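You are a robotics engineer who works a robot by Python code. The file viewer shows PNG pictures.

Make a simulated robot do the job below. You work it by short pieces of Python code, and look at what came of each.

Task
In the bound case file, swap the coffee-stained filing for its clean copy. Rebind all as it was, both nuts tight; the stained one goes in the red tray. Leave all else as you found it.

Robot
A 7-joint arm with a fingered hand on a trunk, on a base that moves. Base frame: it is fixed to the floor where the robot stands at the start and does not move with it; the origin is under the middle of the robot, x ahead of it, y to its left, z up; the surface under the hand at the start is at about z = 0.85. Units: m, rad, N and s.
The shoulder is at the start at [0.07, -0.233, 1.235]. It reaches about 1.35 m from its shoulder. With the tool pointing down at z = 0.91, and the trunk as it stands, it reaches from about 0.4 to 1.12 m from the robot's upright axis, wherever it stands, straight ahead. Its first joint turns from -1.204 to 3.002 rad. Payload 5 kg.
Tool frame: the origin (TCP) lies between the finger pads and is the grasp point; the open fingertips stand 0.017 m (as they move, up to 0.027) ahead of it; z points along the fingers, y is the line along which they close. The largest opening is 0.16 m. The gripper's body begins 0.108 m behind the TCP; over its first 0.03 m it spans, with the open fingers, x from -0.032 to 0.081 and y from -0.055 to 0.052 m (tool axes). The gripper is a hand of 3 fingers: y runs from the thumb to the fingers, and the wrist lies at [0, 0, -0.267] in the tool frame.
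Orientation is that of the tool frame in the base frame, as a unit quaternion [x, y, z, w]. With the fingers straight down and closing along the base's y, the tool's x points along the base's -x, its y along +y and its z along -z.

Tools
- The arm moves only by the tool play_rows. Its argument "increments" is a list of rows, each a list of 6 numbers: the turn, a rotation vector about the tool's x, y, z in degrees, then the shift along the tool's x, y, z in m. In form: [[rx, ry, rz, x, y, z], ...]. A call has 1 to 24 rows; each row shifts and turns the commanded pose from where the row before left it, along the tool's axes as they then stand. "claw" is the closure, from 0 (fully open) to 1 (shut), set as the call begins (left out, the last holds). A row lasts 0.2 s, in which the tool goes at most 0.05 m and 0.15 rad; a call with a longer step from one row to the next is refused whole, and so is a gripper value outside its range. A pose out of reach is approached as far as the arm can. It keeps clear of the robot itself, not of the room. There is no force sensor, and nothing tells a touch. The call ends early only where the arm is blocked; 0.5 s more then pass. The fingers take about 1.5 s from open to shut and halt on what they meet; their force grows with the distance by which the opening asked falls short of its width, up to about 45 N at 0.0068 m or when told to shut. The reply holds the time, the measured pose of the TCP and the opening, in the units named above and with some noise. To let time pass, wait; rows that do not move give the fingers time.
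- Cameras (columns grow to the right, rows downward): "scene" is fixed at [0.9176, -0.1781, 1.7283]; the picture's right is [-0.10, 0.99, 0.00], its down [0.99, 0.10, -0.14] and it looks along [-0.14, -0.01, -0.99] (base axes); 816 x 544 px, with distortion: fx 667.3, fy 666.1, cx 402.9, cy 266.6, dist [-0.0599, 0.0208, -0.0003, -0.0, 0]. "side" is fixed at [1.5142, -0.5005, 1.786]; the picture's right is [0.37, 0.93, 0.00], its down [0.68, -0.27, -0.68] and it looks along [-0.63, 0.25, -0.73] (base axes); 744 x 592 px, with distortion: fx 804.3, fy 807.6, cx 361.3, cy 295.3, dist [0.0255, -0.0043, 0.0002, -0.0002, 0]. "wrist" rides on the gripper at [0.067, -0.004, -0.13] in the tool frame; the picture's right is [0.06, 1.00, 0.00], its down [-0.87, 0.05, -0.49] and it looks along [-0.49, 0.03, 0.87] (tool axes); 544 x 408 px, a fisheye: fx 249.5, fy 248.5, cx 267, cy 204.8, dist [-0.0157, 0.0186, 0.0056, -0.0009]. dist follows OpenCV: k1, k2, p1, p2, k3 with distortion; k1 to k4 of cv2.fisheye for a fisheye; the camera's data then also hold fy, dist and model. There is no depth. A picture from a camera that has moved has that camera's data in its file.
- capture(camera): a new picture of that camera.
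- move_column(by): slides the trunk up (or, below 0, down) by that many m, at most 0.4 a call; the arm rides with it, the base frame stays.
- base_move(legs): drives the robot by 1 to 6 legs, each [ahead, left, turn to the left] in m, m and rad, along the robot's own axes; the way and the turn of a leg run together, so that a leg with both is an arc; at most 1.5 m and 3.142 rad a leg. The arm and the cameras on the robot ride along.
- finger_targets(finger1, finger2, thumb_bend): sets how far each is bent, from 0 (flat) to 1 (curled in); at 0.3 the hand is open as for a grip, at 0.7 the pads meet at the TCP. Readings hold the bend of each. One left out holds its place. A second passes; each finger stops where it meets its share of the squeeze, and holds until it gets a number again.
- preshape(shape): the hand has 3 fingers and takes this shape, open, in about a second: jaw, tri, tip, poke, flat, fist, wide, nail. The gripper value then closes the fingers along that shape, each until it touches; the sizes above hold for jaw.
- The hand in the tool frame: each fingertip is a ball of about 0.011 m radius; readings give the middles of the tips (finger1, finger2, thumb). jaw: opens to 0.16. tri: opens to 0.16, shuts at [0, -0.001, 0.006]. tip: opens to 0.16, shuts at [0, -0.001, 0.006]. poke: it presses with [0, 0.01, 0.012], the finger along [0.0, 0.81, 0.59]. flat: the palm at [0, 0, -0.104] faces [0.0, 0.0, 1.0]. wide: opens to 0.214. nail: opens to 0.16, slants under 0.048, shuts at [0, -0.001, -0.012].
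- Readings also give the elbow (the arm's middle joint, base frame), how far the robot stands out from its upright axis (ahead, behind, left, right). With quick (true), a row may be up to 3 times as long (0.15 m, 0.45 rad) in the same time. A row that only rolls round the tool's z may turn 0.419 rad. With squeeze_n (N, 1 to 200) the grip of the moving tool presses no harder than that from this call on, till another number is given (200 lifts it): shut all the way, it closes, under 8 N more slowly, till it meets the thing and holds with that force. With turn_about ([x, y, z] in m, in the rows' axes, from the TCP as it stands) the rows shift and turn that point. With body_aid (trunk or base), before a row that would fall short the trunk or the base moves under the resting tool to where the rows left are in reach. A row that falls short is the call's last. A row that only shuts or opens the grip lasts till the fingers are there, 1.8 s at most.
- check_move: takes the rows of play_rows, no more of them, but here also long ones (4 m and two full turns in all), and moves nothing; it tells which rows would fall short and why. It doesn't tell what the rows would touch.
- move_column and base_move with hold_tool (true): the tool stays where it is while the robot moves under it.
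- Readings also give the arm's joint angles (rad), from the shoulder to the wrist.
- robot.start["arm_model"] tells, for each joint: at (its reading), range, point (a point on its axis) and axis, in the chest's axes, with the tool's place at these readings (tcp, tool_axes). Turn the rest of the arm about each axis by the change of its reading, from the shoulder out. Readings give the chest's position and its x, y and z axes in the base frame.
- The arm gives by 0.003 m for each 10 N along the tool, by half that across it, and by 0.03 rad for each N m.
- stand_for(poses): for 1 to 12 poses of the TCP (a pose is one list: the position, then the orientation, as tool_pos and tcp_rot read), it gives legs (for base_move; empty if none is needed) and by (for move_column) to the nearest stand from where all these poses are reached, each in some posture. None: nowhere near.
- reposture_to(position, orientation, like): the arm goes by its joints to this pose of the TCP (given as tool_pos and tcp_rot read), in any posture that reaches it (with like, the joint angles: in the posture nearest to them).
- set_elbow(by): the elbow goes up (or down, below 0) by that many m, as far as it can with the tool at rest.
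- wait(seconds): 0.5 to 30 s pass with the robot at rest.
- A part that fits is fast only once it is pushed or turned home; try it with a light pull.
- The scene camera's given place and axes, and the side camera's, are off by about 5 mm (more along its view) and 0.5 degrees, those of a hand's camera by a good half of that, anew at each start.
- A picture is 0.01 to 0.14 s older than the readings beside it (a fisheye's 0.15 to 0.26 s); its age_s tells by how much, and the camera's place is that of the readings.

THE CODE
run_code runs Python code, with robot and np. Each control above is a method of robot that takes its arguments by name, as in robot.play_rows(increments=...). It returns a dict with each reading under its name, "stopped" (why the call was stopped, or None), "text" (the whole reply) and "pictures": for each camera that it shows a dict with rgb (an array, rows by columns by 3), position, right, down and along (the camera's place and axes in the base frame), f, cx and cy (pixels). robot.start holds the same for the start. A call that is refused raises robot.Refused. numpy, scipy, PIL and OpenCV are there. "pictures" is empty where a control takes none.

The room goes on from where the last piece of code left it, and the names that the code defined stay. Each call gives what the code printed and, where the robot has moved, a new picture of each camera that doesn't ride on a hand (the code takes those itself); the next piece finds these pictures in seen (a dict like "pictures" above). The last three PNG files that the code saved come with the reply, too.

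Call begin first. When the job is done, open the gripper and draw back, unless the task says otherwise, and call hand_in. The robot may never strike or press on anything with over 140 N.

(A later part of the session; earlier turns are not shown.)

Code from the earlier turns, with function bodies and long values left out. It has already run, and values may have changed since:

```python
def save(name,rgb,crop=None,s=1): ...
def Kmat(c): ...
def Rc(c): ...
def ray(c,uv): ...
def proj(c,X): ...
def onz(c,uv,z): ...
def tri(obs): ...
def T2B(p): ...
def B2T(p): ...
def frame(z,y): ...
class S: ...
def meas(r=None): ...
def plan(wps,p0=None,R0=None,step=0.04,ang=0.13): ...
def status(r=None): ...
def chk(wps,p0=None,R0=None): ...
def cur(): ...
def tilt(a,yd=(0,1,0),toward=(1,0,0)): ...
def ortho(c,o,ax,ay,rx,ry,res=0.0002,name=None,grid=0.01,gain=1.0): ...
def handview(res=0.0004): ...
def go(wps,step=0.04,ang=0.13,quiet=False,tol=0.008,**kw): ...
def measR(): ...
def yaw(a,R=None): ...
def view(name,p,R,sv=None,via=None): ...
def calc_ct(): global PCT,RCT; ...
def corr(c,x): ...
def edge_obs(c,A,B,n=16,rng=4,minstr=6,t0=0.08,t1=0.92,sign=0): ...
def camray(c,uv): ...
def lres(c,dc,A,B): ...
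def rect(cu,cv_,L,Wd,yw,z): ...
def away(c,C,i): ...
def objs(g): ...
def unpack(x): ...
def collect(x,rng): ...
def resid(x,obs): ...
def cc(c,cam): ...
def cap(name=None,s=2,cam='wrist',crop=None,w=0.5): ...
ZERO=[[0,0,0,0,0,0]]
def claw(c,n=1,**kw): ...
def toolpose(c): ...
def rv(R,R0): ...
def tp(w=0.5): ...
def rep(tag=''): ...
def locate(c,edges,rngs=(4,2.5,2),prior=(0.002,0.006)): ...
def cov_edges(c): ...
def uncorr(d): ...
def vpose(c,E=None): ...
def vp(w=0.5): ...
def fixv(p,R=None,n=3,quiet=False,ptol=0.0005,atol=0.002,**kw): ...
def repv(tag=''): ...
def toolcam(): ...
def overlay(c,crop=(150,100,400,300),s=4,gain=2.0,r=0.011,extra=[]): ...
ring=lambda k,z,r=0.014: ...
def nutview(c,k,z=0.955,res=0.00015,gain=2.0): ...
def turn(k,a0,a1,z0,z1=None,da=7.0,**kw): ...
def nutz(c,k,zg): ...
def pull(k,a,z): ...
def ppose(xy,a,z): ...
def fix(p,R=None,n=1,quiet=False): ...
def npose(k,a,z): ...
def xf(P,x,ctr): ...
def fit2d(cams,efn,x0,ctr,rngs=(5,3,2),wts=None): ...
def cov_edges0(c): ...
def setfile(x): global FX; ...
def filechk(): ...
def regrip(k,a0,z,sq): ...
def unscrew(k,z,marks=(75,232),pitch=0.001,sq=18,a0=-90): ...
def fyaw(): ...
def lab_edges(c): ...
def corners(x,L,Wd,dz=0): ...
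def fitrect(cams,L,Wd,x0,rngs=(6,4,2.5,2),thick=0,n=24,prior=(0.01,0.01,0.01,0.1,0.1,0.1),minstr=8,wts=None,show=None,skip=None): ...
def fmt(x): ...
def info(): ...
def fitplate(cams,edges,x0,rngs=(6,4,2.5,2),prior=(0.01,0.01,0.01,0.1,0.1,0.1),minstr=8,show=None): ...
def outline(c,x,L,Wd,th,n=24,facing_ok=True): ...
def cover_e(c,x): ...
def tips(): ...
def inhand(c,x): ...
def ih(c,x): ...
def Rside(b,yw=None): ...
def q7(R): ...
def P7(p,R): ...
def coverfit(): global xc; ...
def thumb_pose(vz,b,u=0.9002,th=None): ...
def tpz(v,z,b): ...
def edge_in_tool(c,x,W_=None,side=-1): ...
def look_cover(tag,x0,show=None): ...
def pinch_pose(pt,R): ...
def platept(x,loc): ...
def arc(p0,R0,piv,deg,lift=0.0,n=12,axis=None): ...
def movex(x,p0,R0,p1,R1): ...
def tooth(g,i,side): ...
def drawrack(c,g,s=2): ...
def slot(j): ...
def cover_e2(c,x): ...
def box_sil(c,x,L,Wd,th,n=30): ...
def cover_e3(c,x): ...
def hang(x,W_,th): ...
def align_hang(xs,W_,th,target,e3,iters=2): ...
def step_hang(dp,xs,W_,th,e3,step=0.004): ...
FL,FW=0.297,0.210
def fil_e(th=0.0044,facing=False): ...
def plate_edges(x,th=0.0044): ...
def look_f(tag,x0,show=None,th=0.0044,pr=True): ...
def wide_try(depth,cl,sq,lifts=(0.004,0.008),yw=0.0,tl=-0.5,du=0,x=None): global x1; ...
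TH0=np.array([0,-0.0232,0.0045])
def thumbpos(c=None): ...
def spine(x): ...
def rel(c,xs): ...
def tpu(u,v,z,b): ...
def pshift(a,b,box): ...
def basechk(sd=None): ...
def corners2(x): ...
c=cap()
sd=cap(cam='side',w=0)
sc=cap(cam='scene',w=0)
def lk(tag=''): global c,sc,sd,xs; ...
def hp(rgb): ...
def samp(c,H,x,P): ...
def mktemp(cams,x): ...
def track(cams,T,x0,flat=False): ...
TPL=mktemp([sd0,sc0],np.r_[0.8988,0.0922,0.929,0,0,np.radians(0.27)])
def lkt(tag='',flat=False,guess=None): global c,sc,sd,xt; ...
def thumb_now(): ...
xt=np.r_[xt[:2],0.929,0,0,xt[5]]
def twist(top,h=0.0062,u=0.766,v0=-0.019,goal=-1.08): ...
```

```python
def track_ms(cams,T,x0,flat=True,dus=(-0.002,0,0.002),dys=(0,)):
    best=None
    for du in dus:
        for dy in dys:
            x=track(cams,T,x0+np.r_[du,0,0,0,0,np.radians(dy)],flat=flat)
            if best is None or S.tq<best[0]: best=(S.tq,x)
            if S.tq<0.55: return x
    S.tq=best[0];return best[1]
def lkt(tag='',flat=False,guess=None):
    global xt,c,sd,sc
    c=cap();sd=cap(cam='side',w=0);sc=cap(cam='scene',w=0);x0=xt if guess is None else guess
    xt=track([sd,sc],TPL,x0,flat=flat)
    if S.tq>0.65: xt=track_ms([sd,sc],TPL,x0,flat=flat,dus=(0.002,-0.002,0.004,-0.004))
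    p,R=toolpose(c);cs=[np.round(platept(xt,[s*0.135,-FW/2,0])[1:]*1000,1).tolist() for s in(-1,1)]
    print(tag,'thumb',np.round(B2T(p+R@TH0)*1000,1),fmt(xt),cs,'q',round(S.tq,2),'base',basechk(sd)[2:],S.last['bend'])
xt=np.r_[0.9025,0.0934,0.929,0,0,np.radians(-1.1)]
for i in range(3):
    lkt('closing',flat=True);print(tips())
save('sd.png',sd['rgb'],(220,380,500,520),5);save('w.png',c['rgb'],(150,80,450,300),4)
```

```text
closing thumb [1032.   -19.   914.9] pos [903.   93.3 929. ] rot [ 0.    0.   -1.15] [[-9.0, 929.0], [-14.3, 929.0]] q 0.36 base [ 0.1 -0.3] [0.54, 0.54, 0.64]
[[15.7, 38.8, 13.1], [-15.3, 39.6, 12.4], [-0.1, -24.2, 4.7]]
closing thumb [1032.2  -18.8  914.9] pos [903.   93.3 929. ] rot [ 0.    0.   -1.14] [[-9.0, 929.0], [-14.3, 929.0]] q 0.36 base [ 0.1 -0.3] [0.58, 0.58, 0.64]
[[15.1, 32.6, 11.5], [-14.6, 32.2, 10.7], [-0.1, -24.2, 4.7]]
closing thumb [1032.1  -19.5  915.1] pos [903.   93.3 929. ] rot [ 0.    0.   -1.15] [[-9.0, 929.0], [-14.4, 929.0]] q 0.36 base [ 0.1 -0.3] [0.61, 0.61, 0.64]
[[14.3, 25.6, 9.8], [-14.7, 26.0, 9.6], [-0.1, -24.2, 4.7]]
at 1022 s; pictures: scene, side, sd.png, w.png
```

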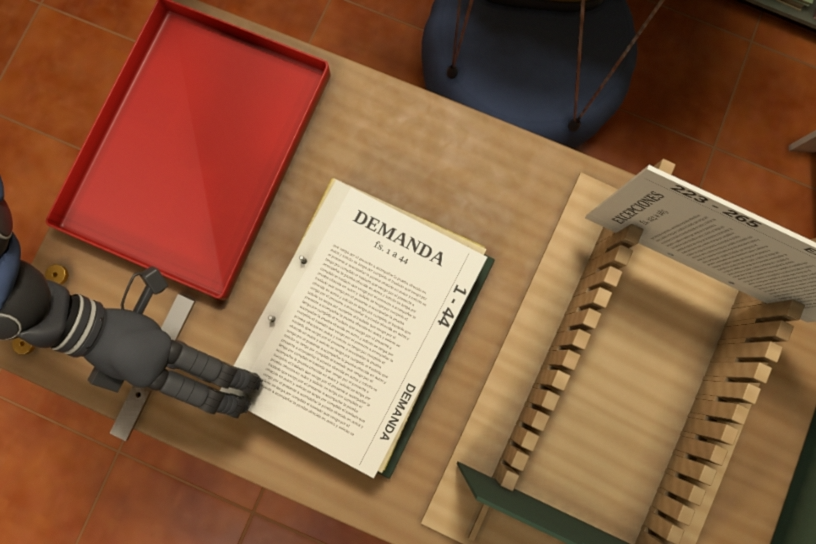

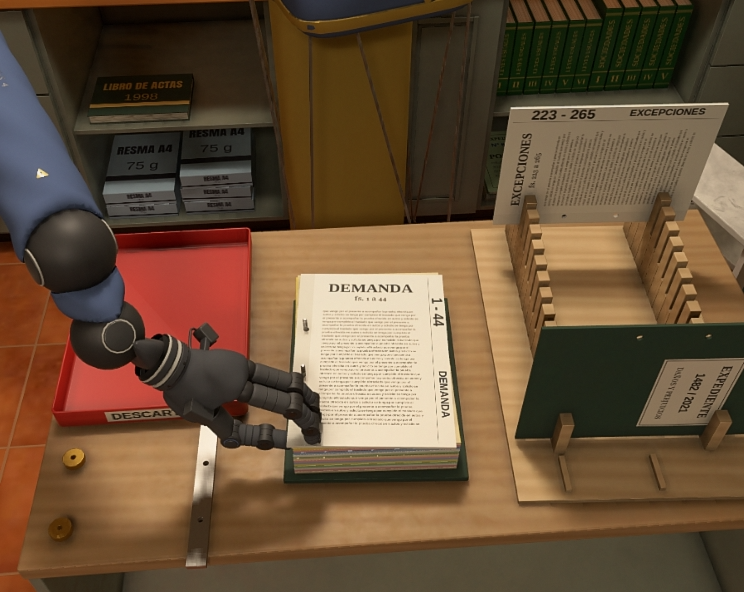

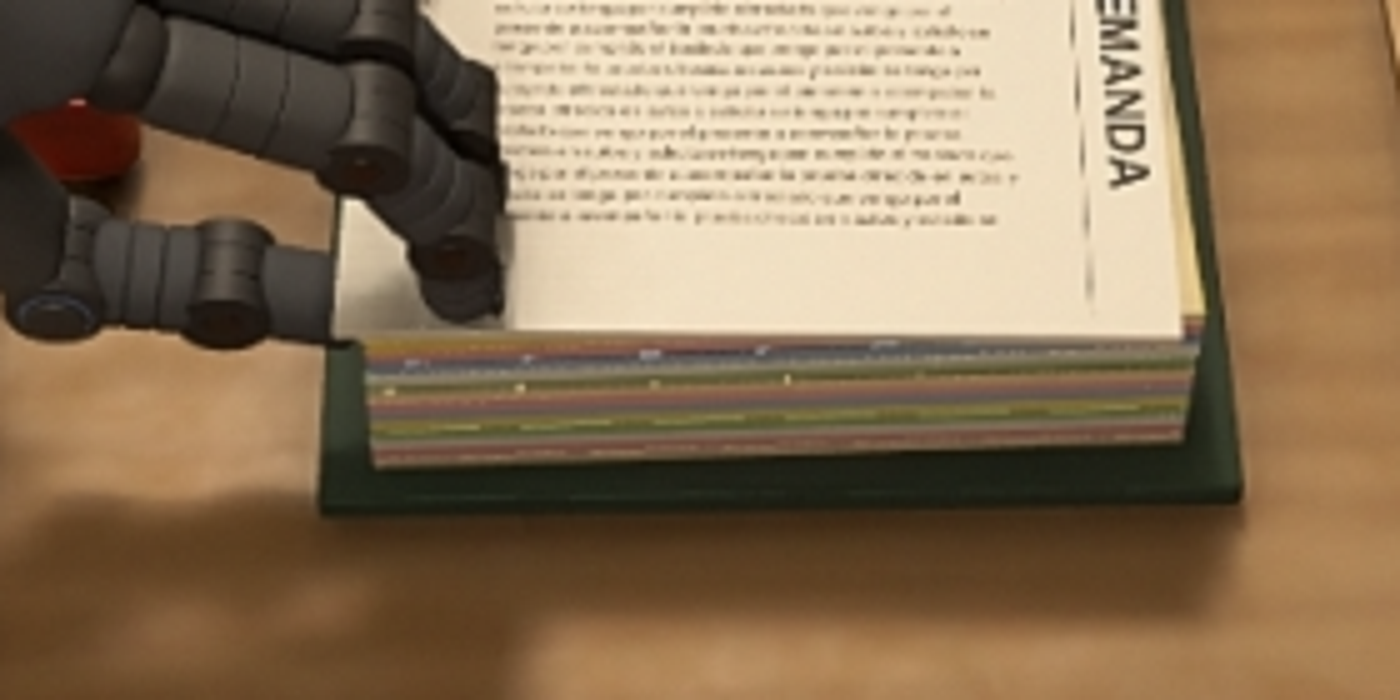

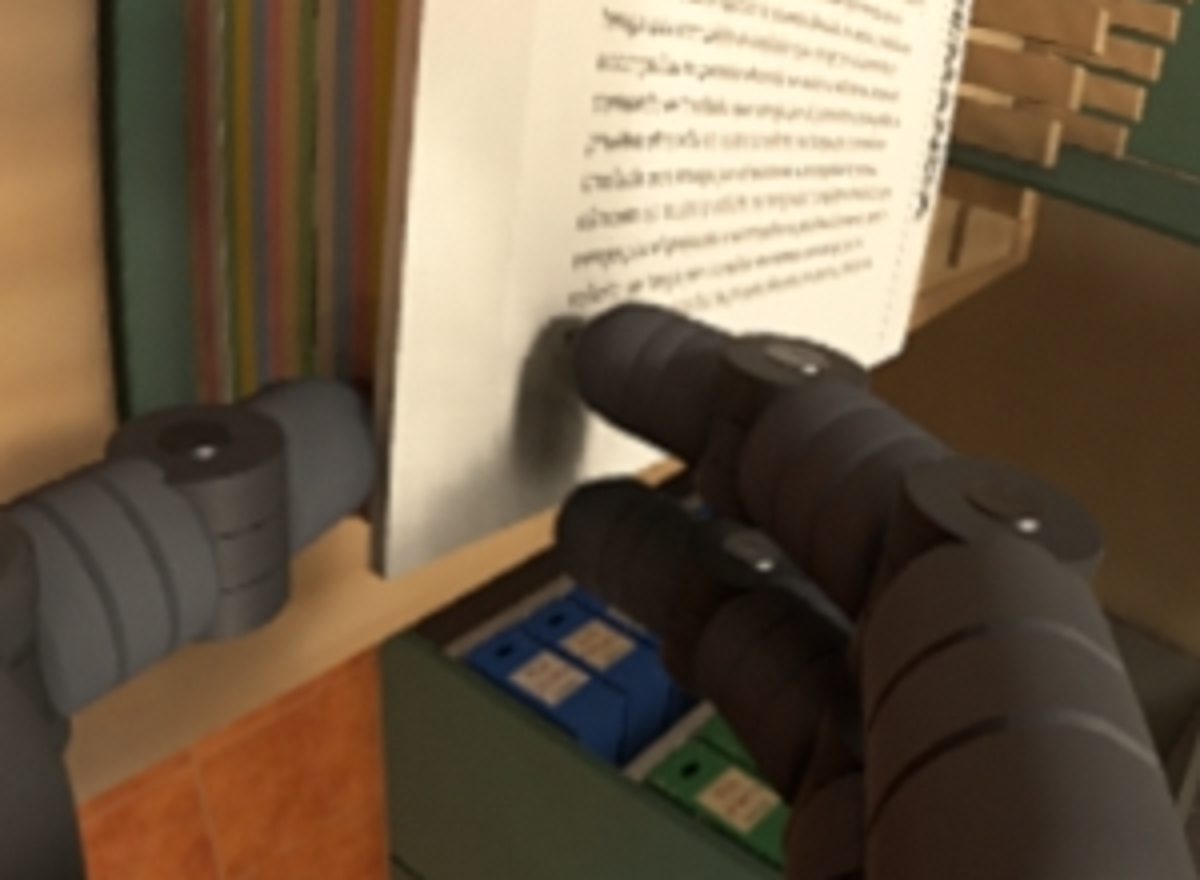

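```python
S.last=robot.wait(seconds=1.5);lkt('closed');print(tips())
for z in (0.9165,0.9195,0.9235):
    go([tpu(1.031,-0.0175,z,45)],step=0.0015,quiet=True);lkt(z);print(tips())
save('sd.png',sd['rgb'],(220,380,500,520),5);save('w.png',c['rgb'],(150,80,450,300),4)
```

```text
closed thumb [1032.5  -17.4  915.1] pos [903.   93.3 928.9] rot [ 0.06  0.04 -1.15] [[-8.9, 928.9], [-14.4, 928.7]] q 0.35 base [ 0.1 -0.4] [0.71, 0.71, 0.63]
[[15.2, 10.1, 3.2], [-15.1, 10.4, 2.8], [0.3, -25.4, 4.9]]
0.9165 thumb [1032.8  -17.   916.3] pos [903.   93.4 928.9] rot [ 0.05  0.03 -1.14] [[-8.9, 928.8], [-14.3, 928.7]] q 0.35 base [ 0.1 -0.3] [0.73, 0.73, 0.63]
[[15.4, 5.3, 0.4], [-14.7, 5.4, 1.1], [-0.1, -28.2, 5.7]]
0.9195 thumb [1031.1  -16.5  919.7] pos [902.4  93.7 928.9] rot [ 0.01 -0.01 -0.73] [[-9.6, 928.9], [-13.0, 928.9]] q 0.34 base [ 0.1 -0.2] [0.74, 0.74, 0.63]
[[15.0, 2.0, 0.8], [-14.9, 2.3, 0.7], [-0.2, -29.2, 5.5]]
0.9235 thumb [1031.9  -16.2  925. ] pos [897.9  93.4 928.9] rot [ 0.01 -0.    1.73] [[-15.6, 928.9], [-7.5, 928.9]] q 0.34 base [ 0.2 -0.5] [0.75, 0.75, 0.64]
[[15.5, 0.1, -1.4], [-15.3, -0.1, -0.9], [0.4, -25.2, 5.2]]
at 1029 s; pictures: scene, side, sd.png, w.png
```

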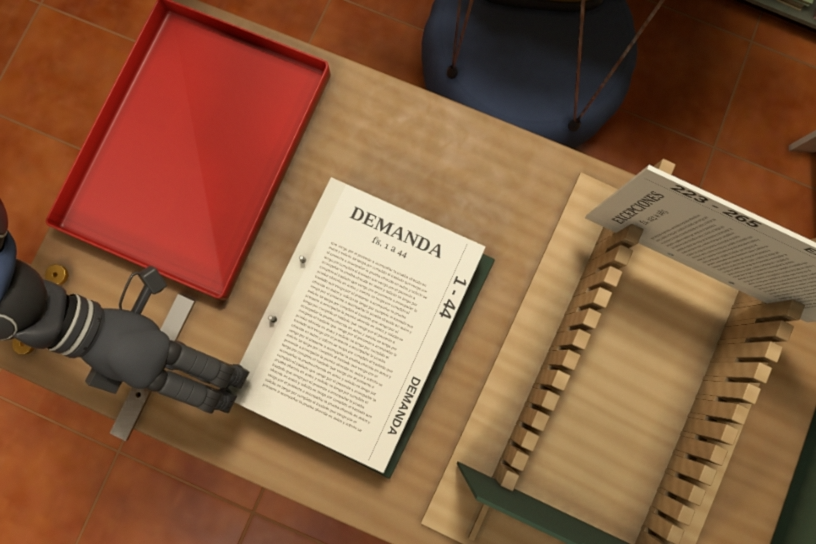

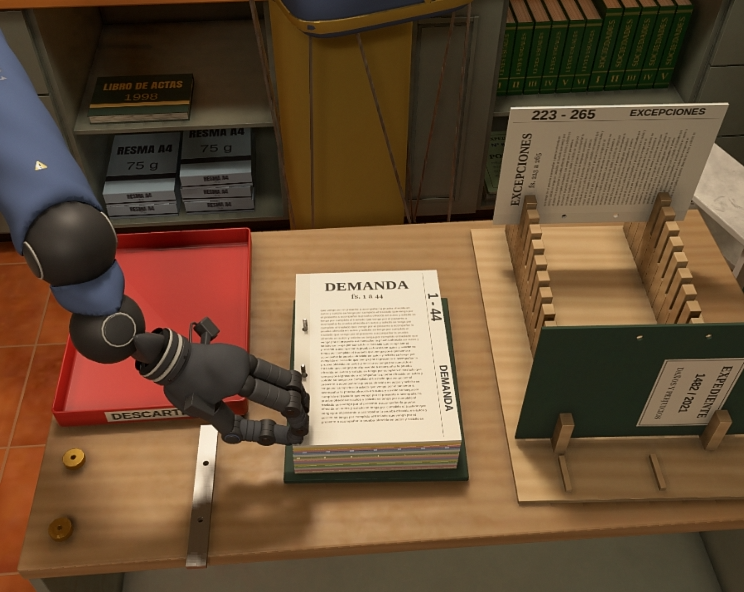

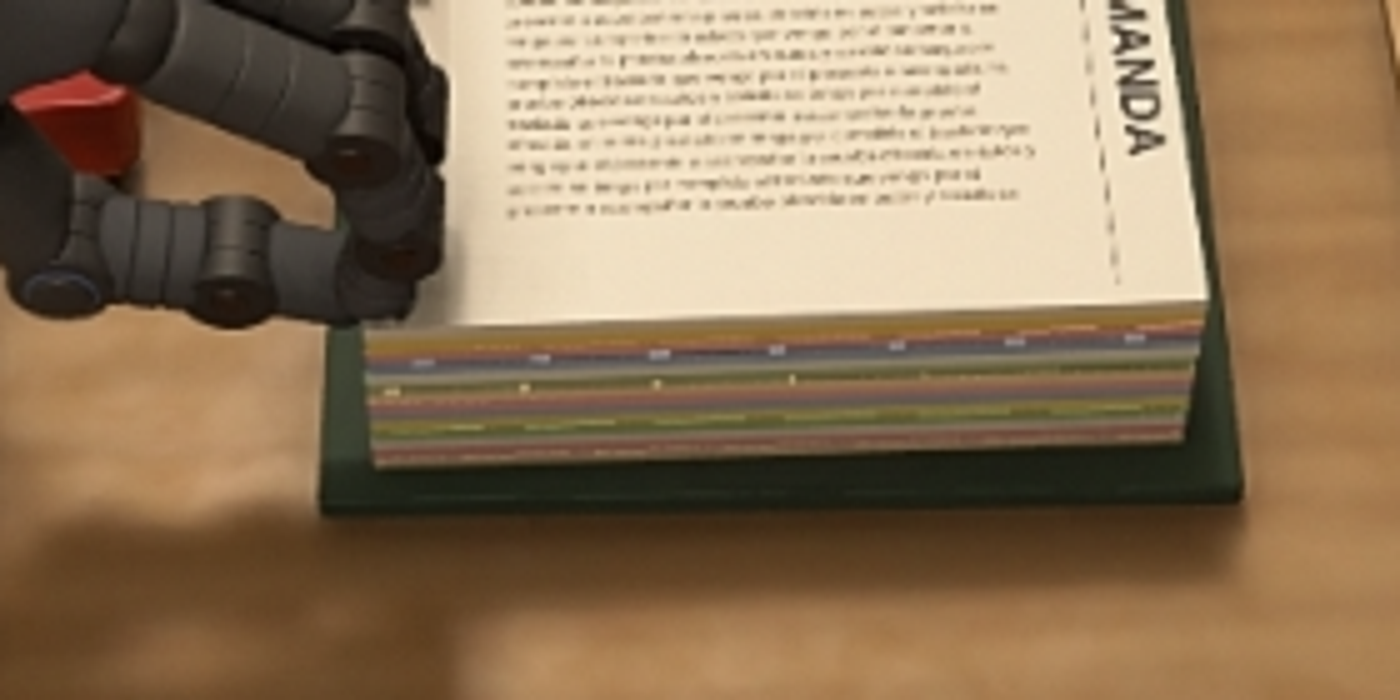

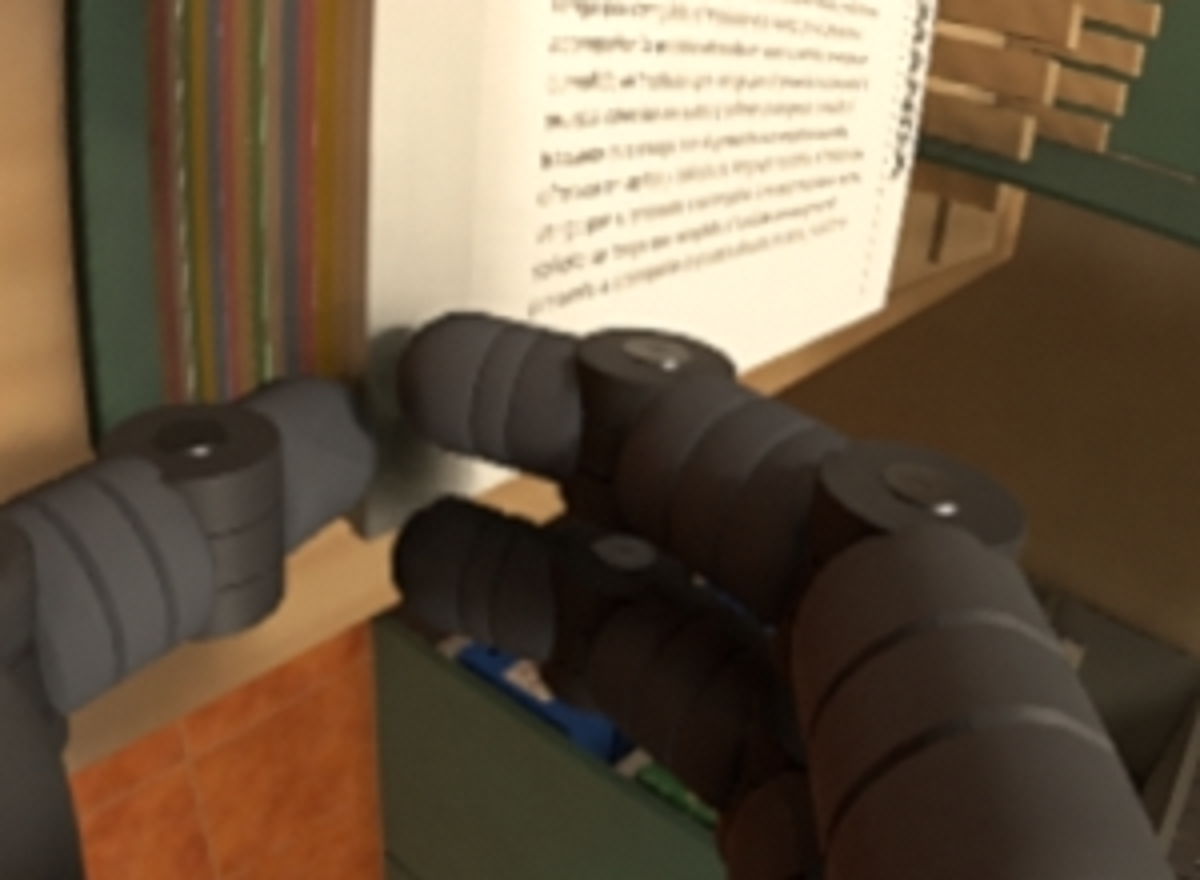

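```python
S.last=robot.play_rows(increments=ZERO,squeeze_n=200)
S.last=robot.finger_targets(finger1=0.3,finger2=0.3)
go([tpu(1.031,-0.034,0.9235,45)],step=0.005,quiet=True);S.last=robot.wait(seconds=0.5);print(S.last['bend'],tips())
go([tpu(1.035,-0.036,0.955,55),tpu(0.90,-0.040,0.965,62),tpu(0.766,-0.032,0.95,75),tpu(0.766,-0.030,0.9358,75)],step=0.025,quiet=True)
xt=np.r_[xt[:2],0.929,0,0,xt[5]]
twist(0.929,h=0.0068,v0=-0.021)
go([tpu(0.766,-0.03,0.937,75)],step=0.004,quiet=True);lkt(flat=True)
go([tpu(0.768,-0.036,0.955,72),tpu(0.90,-0.040,0.965,60),tpu(1.043,-0.036,0.95,50),tpu(1.043,-0.030,0.9125,50)],step=0.025,quiet=True)
fix(*tpu(1.043,-0.026,0.9125,50),n=2,quiet=True);lkt('pre',flat=True);print(thumb_now())
save('sd.png',sd['rgb'],(220,380,500,520),5);save('w.png',c['rgb'],(150,80,450,300),4)
```

```text
[0.29, 0.3, 0.64] [[15.1, 91.0, 7.3], [-15.1, 90.2, 7.2], [0.1, -24.7, 5.5]]
thumb [766.3 -27.9 935.9]
-0.021 thumb [765.8 -23.6 935.3] pos [898.1  93.5 929. ] rot [0.   0.   1.54] [[-15.1, 929.0], [-7.8, 929.0]] q 0.4 base [ 0.1 -0.4] [0.3, 0.3, 0.64]
-0.018 thumb [766.  -19.2 935.8] pos [899.7  94.3 929. ] rot [0.   0.   0.41] [[-11.7, 929.0], [-9.7, 929.0]] q 0.45 base [ 0.1 -0.4] [0.3, 0.3, 0.64]
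-0.015 thumb [765.1 -15.4 937. ] pos [901.   93.9 929. ] rot [ 0.    0.   -0.44] [[-10.1, 929.0], [-12.1, 929.0]] q 0.42 base [ 0.1 -0.4] [0.3, 0.3, 0.64]
-0.0135 thumb [765.4 -15.8 937.6] pos [901.5  93.7 929. ] rot [ 0.    0.   -0.76] [[-9.5, 929.0], [-13.1, 929.0]] q 0.43 base [ 0.2 -0.3] [0.3, 0.3, 0.64]
-0.0126 thumb [765.7 -13.8 936.5] pos [902.1  93.4 929. ] rot [ 0.    0.   -1.18] [[-8.8, 929.0], [-14.3, 929.0]] q 0.42 base [ 0.2 -0.3] [0.3, 0.3, 0.64]
 thumb [764.8 -29.8 937.7] pos [902.   93.4 929. ] rot [ 0.    0.   -1.13] [[-8.9, 929.0], [-14.2, 929.0]] q 0.4 base [ 0.1 -0.4] [0.3, 0.3, 0.64]
pre thumb [1043.1  -25.5  911.5] pos [902.   93.4 929. ] rot [ 0.    0.   -1.13] [[-8.9, 929.0], [-14.2, 929.0]] q 0.38 base [ 0.2 -0.4] [0.3, 0.3, 0.64]
[ 1.0431 -0.0252  0.9114]
at 1053 s; pictures: scene, side, sd.png, w.png
```

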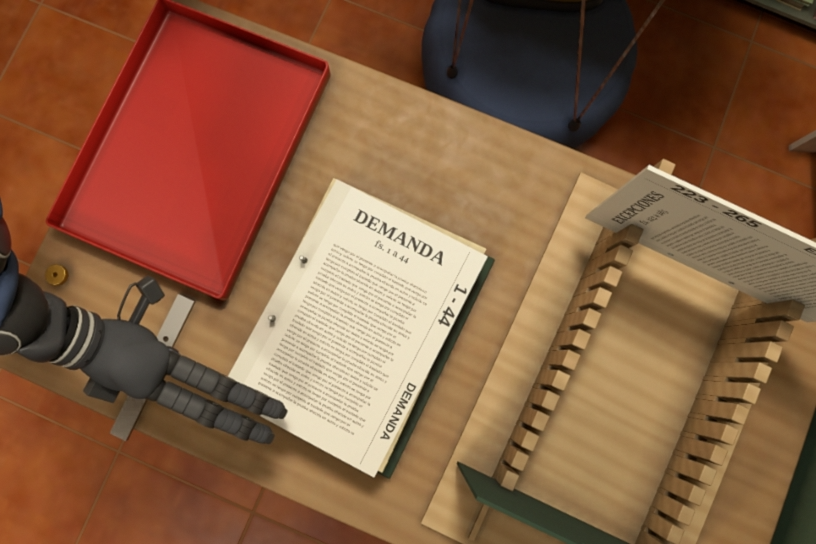

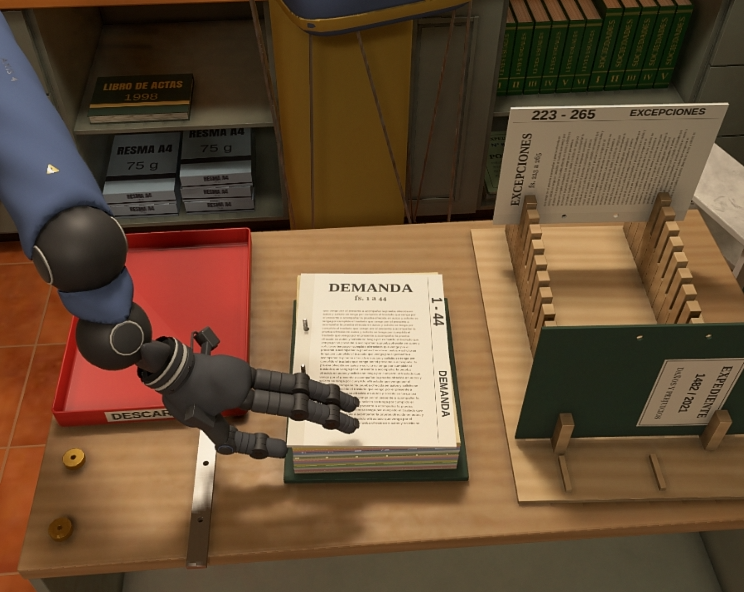

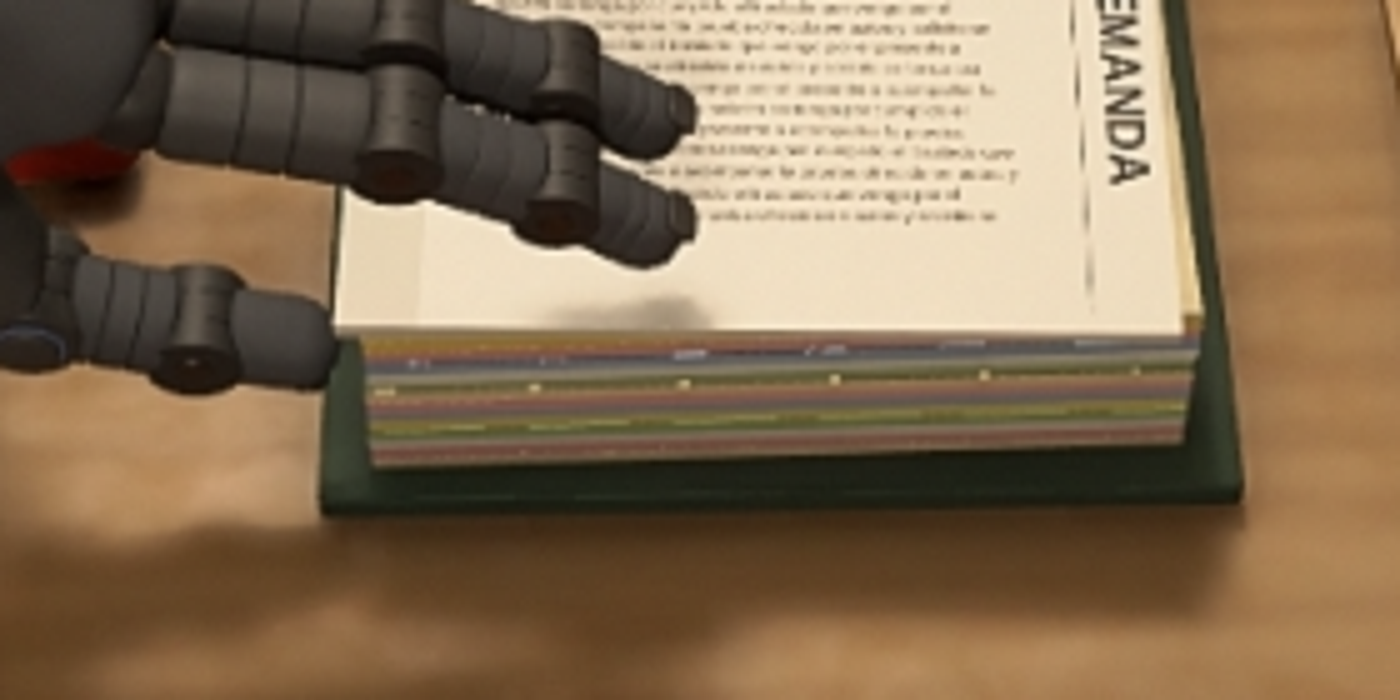

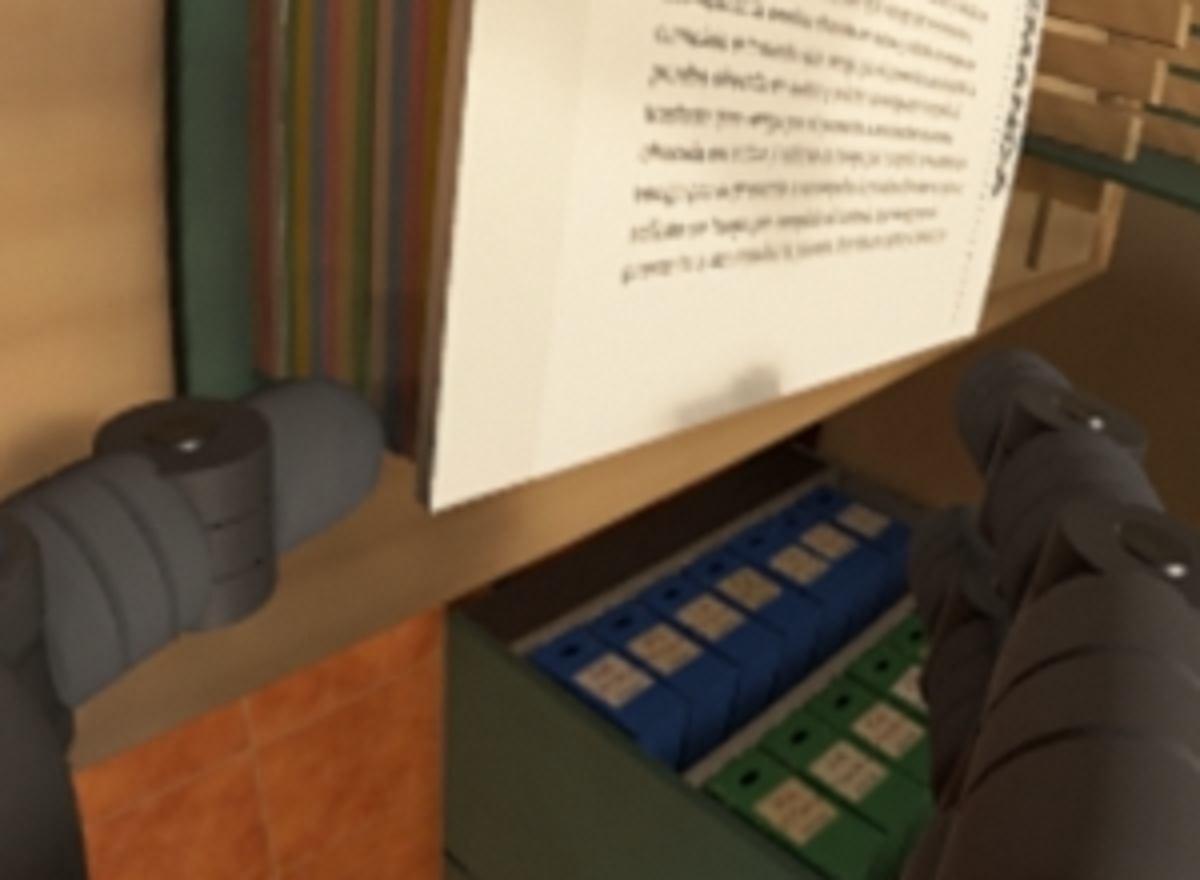

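```python
TH0=np.array([0,-0.0243,0.005])
go([tpu(1.043,-0.020,0.9125,50),tpu(1.043,-0.0152,0.9125,50)],step=0.003,quiet=True);lkt('in',flat=True);print(tips()[2])
save('w0.png',c['rgb'],(150,80,450,300),4)
go([tpu(1.043,-0.0152,0.9225,50)],step=0.0025,quiet=True)
lkt('up',guess=np.r_[xt[:2],0.932,-0.014,-0.012,xt[5]])
if S.tq>0.6: lkt('flat?',guess=np.r_[xt[:2],0.929,0,0,0.0])
print(tips()[2])
save('sd.png',sd['rgb'],(220,380,500,520),5);save('w.png',c['rgb'],(150,80,450,300),4)
```

```text
in thumb [1045.2  -17.   912.4] pos [901.8  93.2 929. ] rot [ 0.    0.   -0.79] [[-10.0, 929.0], [-13.7, 929.0]] q 0.39 base [ 0.2 -0.4] [0.3, 0.3, 0.64]
[-0.2, -24.8, 4.5]
up thumb [1043.8  -17.7  923.9] pos [897.5  93.5 929.5] rot [-0.7  -0.3   1.86] [[-15.8, 930.1], [-7.0, 931.4]] q 0.43 base [ 0.2 -0.4] [0.3, 0.3, 0.63]
[0.0, -26.1, 5.5]
at 1056 s; pictures: scene, side, w0.png, sd.png, w.png
```

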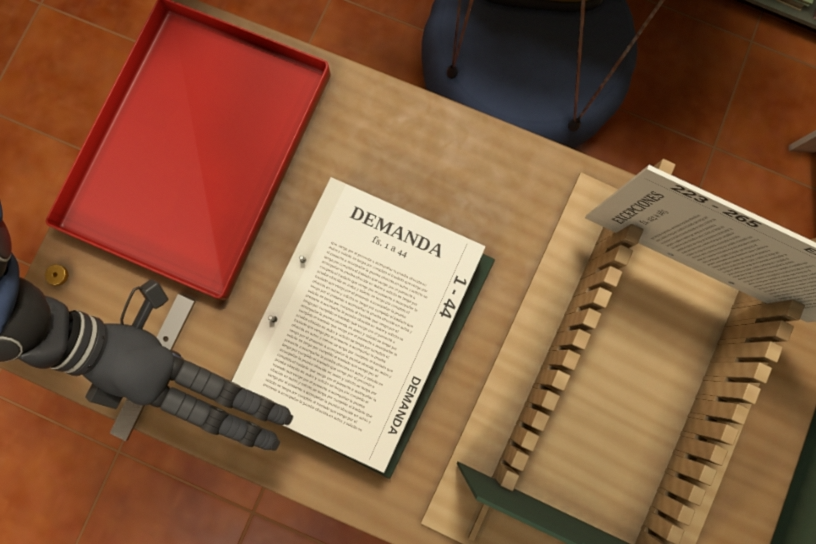

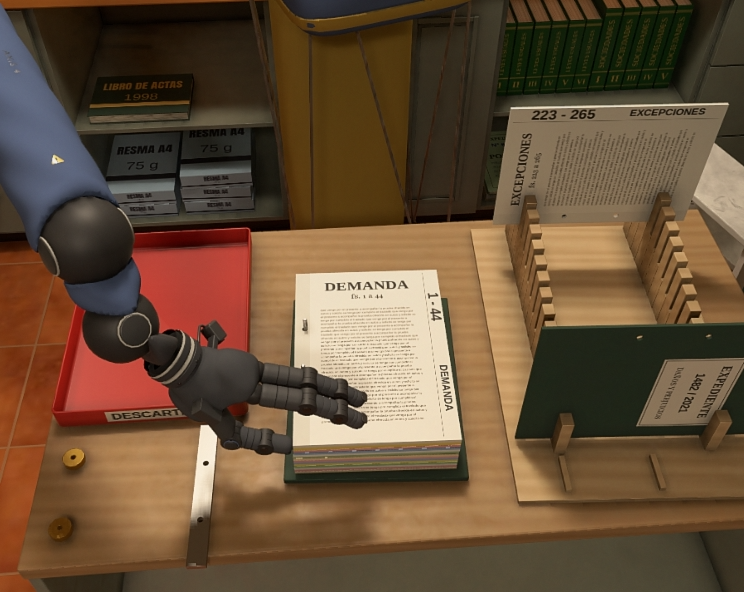

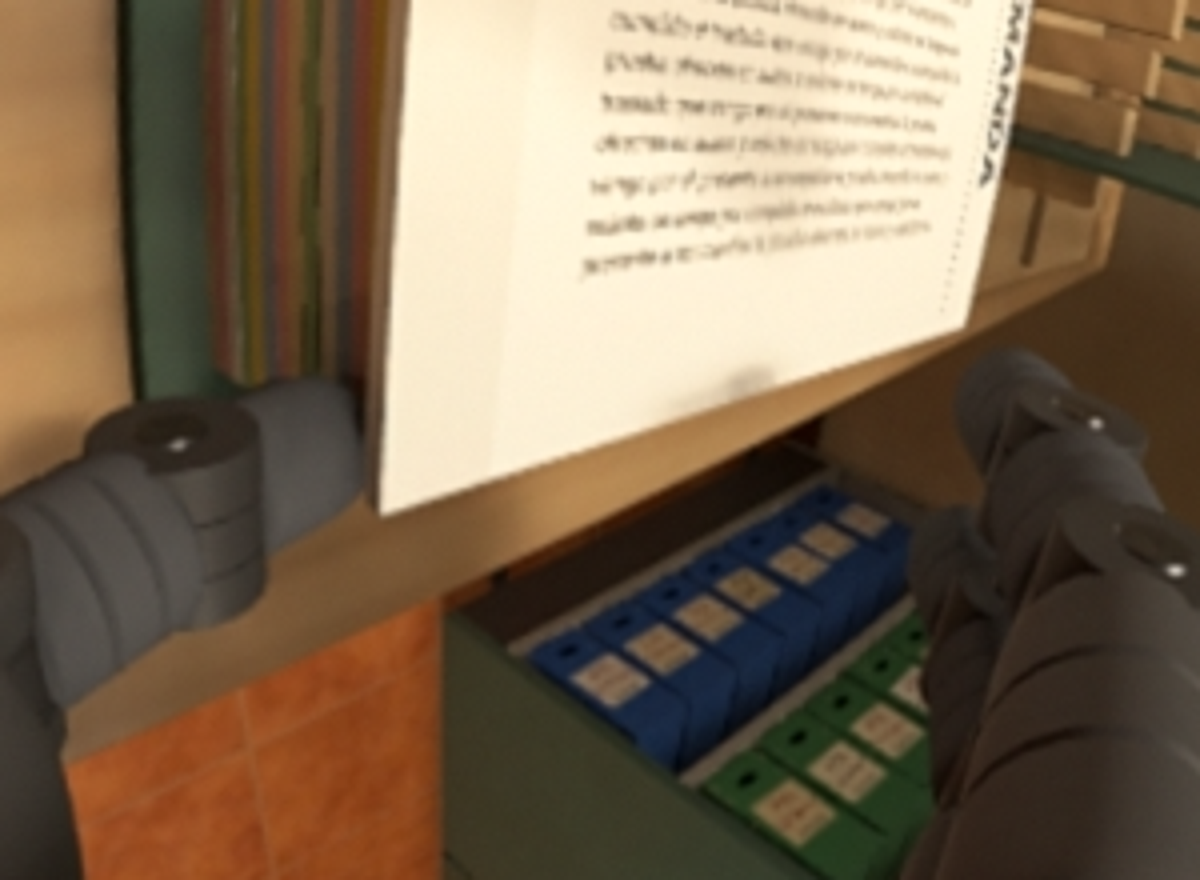

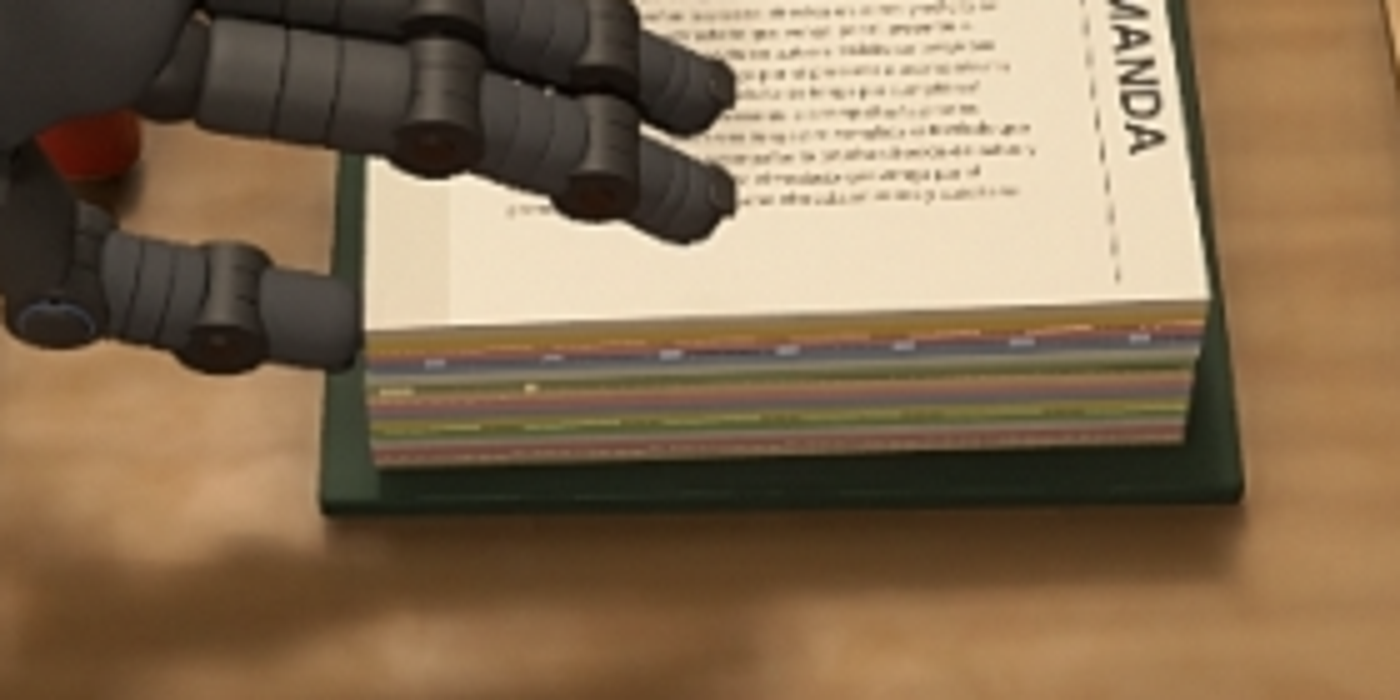

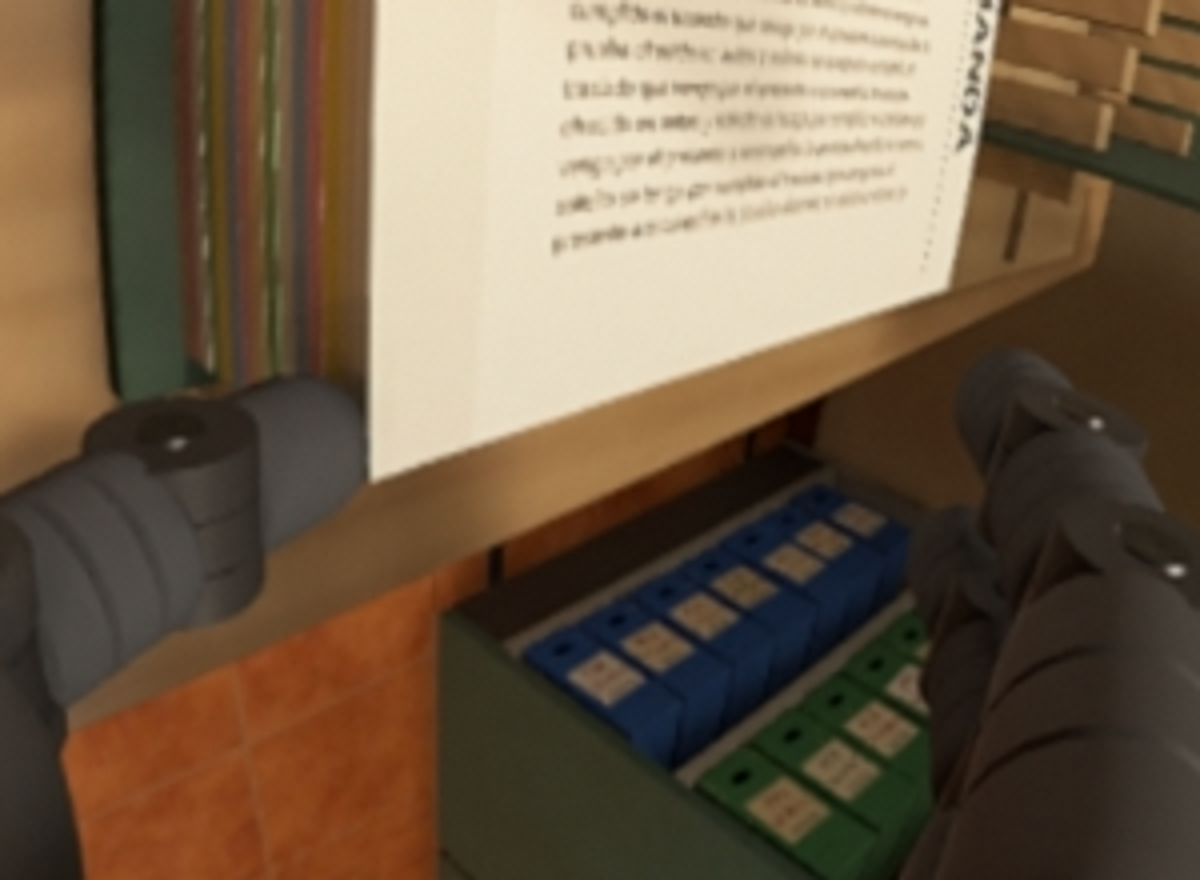

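```python
for v,z,b in ((-0.0148,0.9245,46),(-0.0144,0.927,42),(-0.014,0.930,38)):
    go([tpu(1.043,v,z,b)],step=0.0015,ang=0.03,quiet=True);lkt(z);print(tips()[2])
save('sd.png',sd['rgb'],(220,380,500,520),5);save('w.png',c['rgb'],(150,80,450,300),4)
```

```text
0.9245 thumb [1044.3  -17.5  925.3] pos [897.   93.7 929. ] rot [ 0.04 -0.03  1.86] [[-15.7, 928.9], [-6.9, 929.0]] q 0.37 base [ 0.9 -0.6] [0.3, 0.3, 0.64]
[0.6, -27.5, 5.7]
0.927 thumb [1042.9  -16.2  927.2] pos [896.3  93.8 929. ] rot [ 0.1  -0.02  1.97] [[-15.8, 928.8], [-6.5, 928.9]] q 0.37 base [ 1.2 -0.8] [0.3, 0.3, 0.64]
[-0.3, -25.5, 7.0]
0.93 thumb [1044.2  -14.2  930.1] pos [896.4  93.9 928.9] rot [ 0.01 -0.06  1.95] [[-15.6, 928.8], [-6.4, 929.1]] q 0.36 base [ 1.6 -0.9] [0.3, 0.3, 0.64]
[0.9, -27.7, 7.0]
at 1061 s; pictures: scene, side, sd.png, w.png
```

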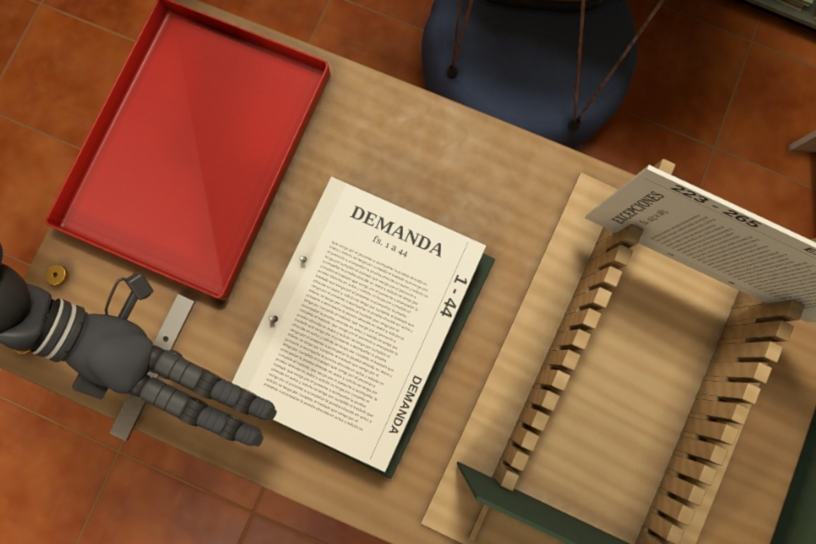

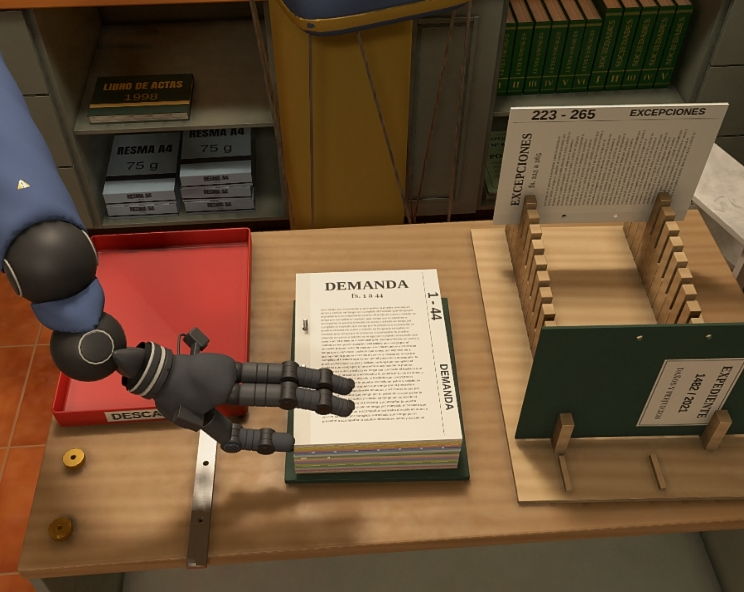

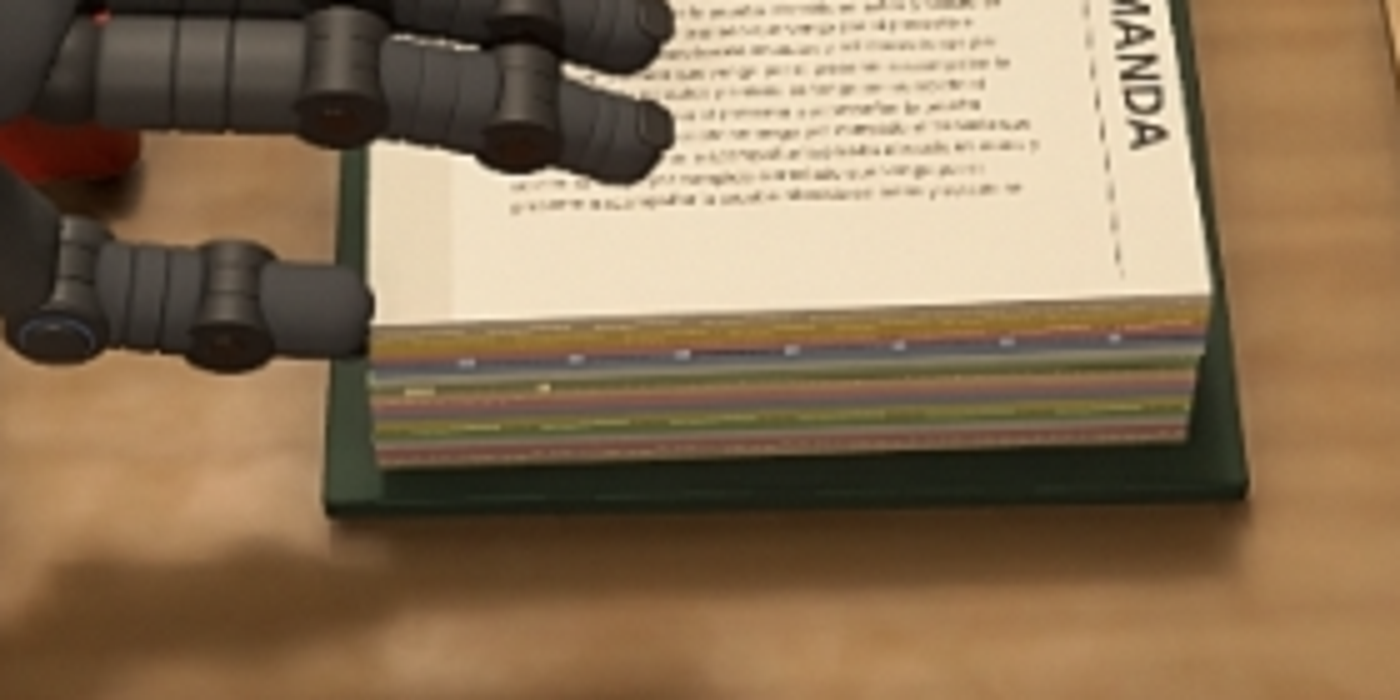

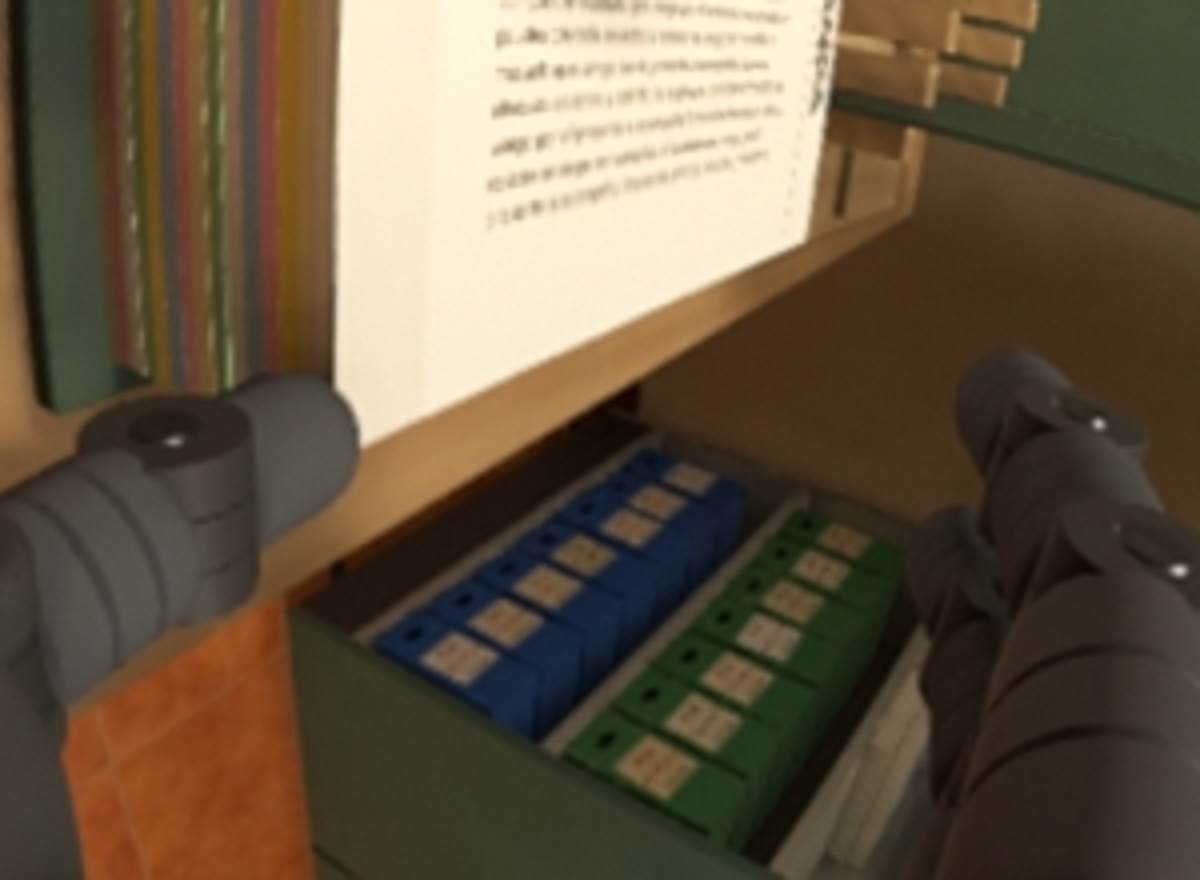

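```python
go([tpu(1.043,-0.034,0.932,38)],step=0.005,quiet=True)
S.last=robot.finger_targets(finger1=0.4,finger2=0.4,thumb_bend=0.64);S.last=robot.wait(seconds=0.5);print(S.last['bend'],tips())
def tb(u,v,z,b,yw=0.0):
    R=Rside(b,yw);return np.array([u,v,z])-B2T(R@TH0),R
W=[tb(1.075,-0.034,0.945,35,10),tb(1.075,0.10,0.945,35,30),tb(1.072,0.187,0.935,35,30),tb(1.068,0.187,0.9135,35,30)]
chk(W)
go(W,step=0.025,quiet=True);lkt('side',flat=True);print(tips());status()
save('sd.png',sd['rgb'],(300,370,580,510),5);save('w.png',c['rgb'],None,2)
```

```text
[0.4, 0.4, 0.64] [[15.2, 71.3, 7.7], [-14.8, 70.8, 6.0], [-0.7, -24.9, 5.0]]
every row is in reach
fingertips at the last pose, as now bent (base frame): [[1.042, -0.154, 0.989], [1.072, -0.15, 0.99], [1.066, -0.207, 0.913]]
side thumb [1071.1  188.3  912.1] pos [896.5  93.9 928.9] rot [ 0.01 -0.06  1.91] [[-15.5, 928.8], [-6.5, 929.1]] q 0.37 base [ 1.6 -0.9] [0.4, 0.4, 0.64]
[[15.2, 71.3, 7.7], [-14.8, 70.8, 6.0], [-0.7, -24.9, 5.0]]
t 1067.7 T [1.065  0.1965 0.9349] err mm [ 1.9  1.  -1.4] deg [-0.37 -0.22 -0.27] gap 0.0815 q [1.574, 0.572, -2.162, 0.838, -0.513, 1.272, 0.689] stop None
at 1068 s; pictures: scene, side, sd.png, w.png
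```

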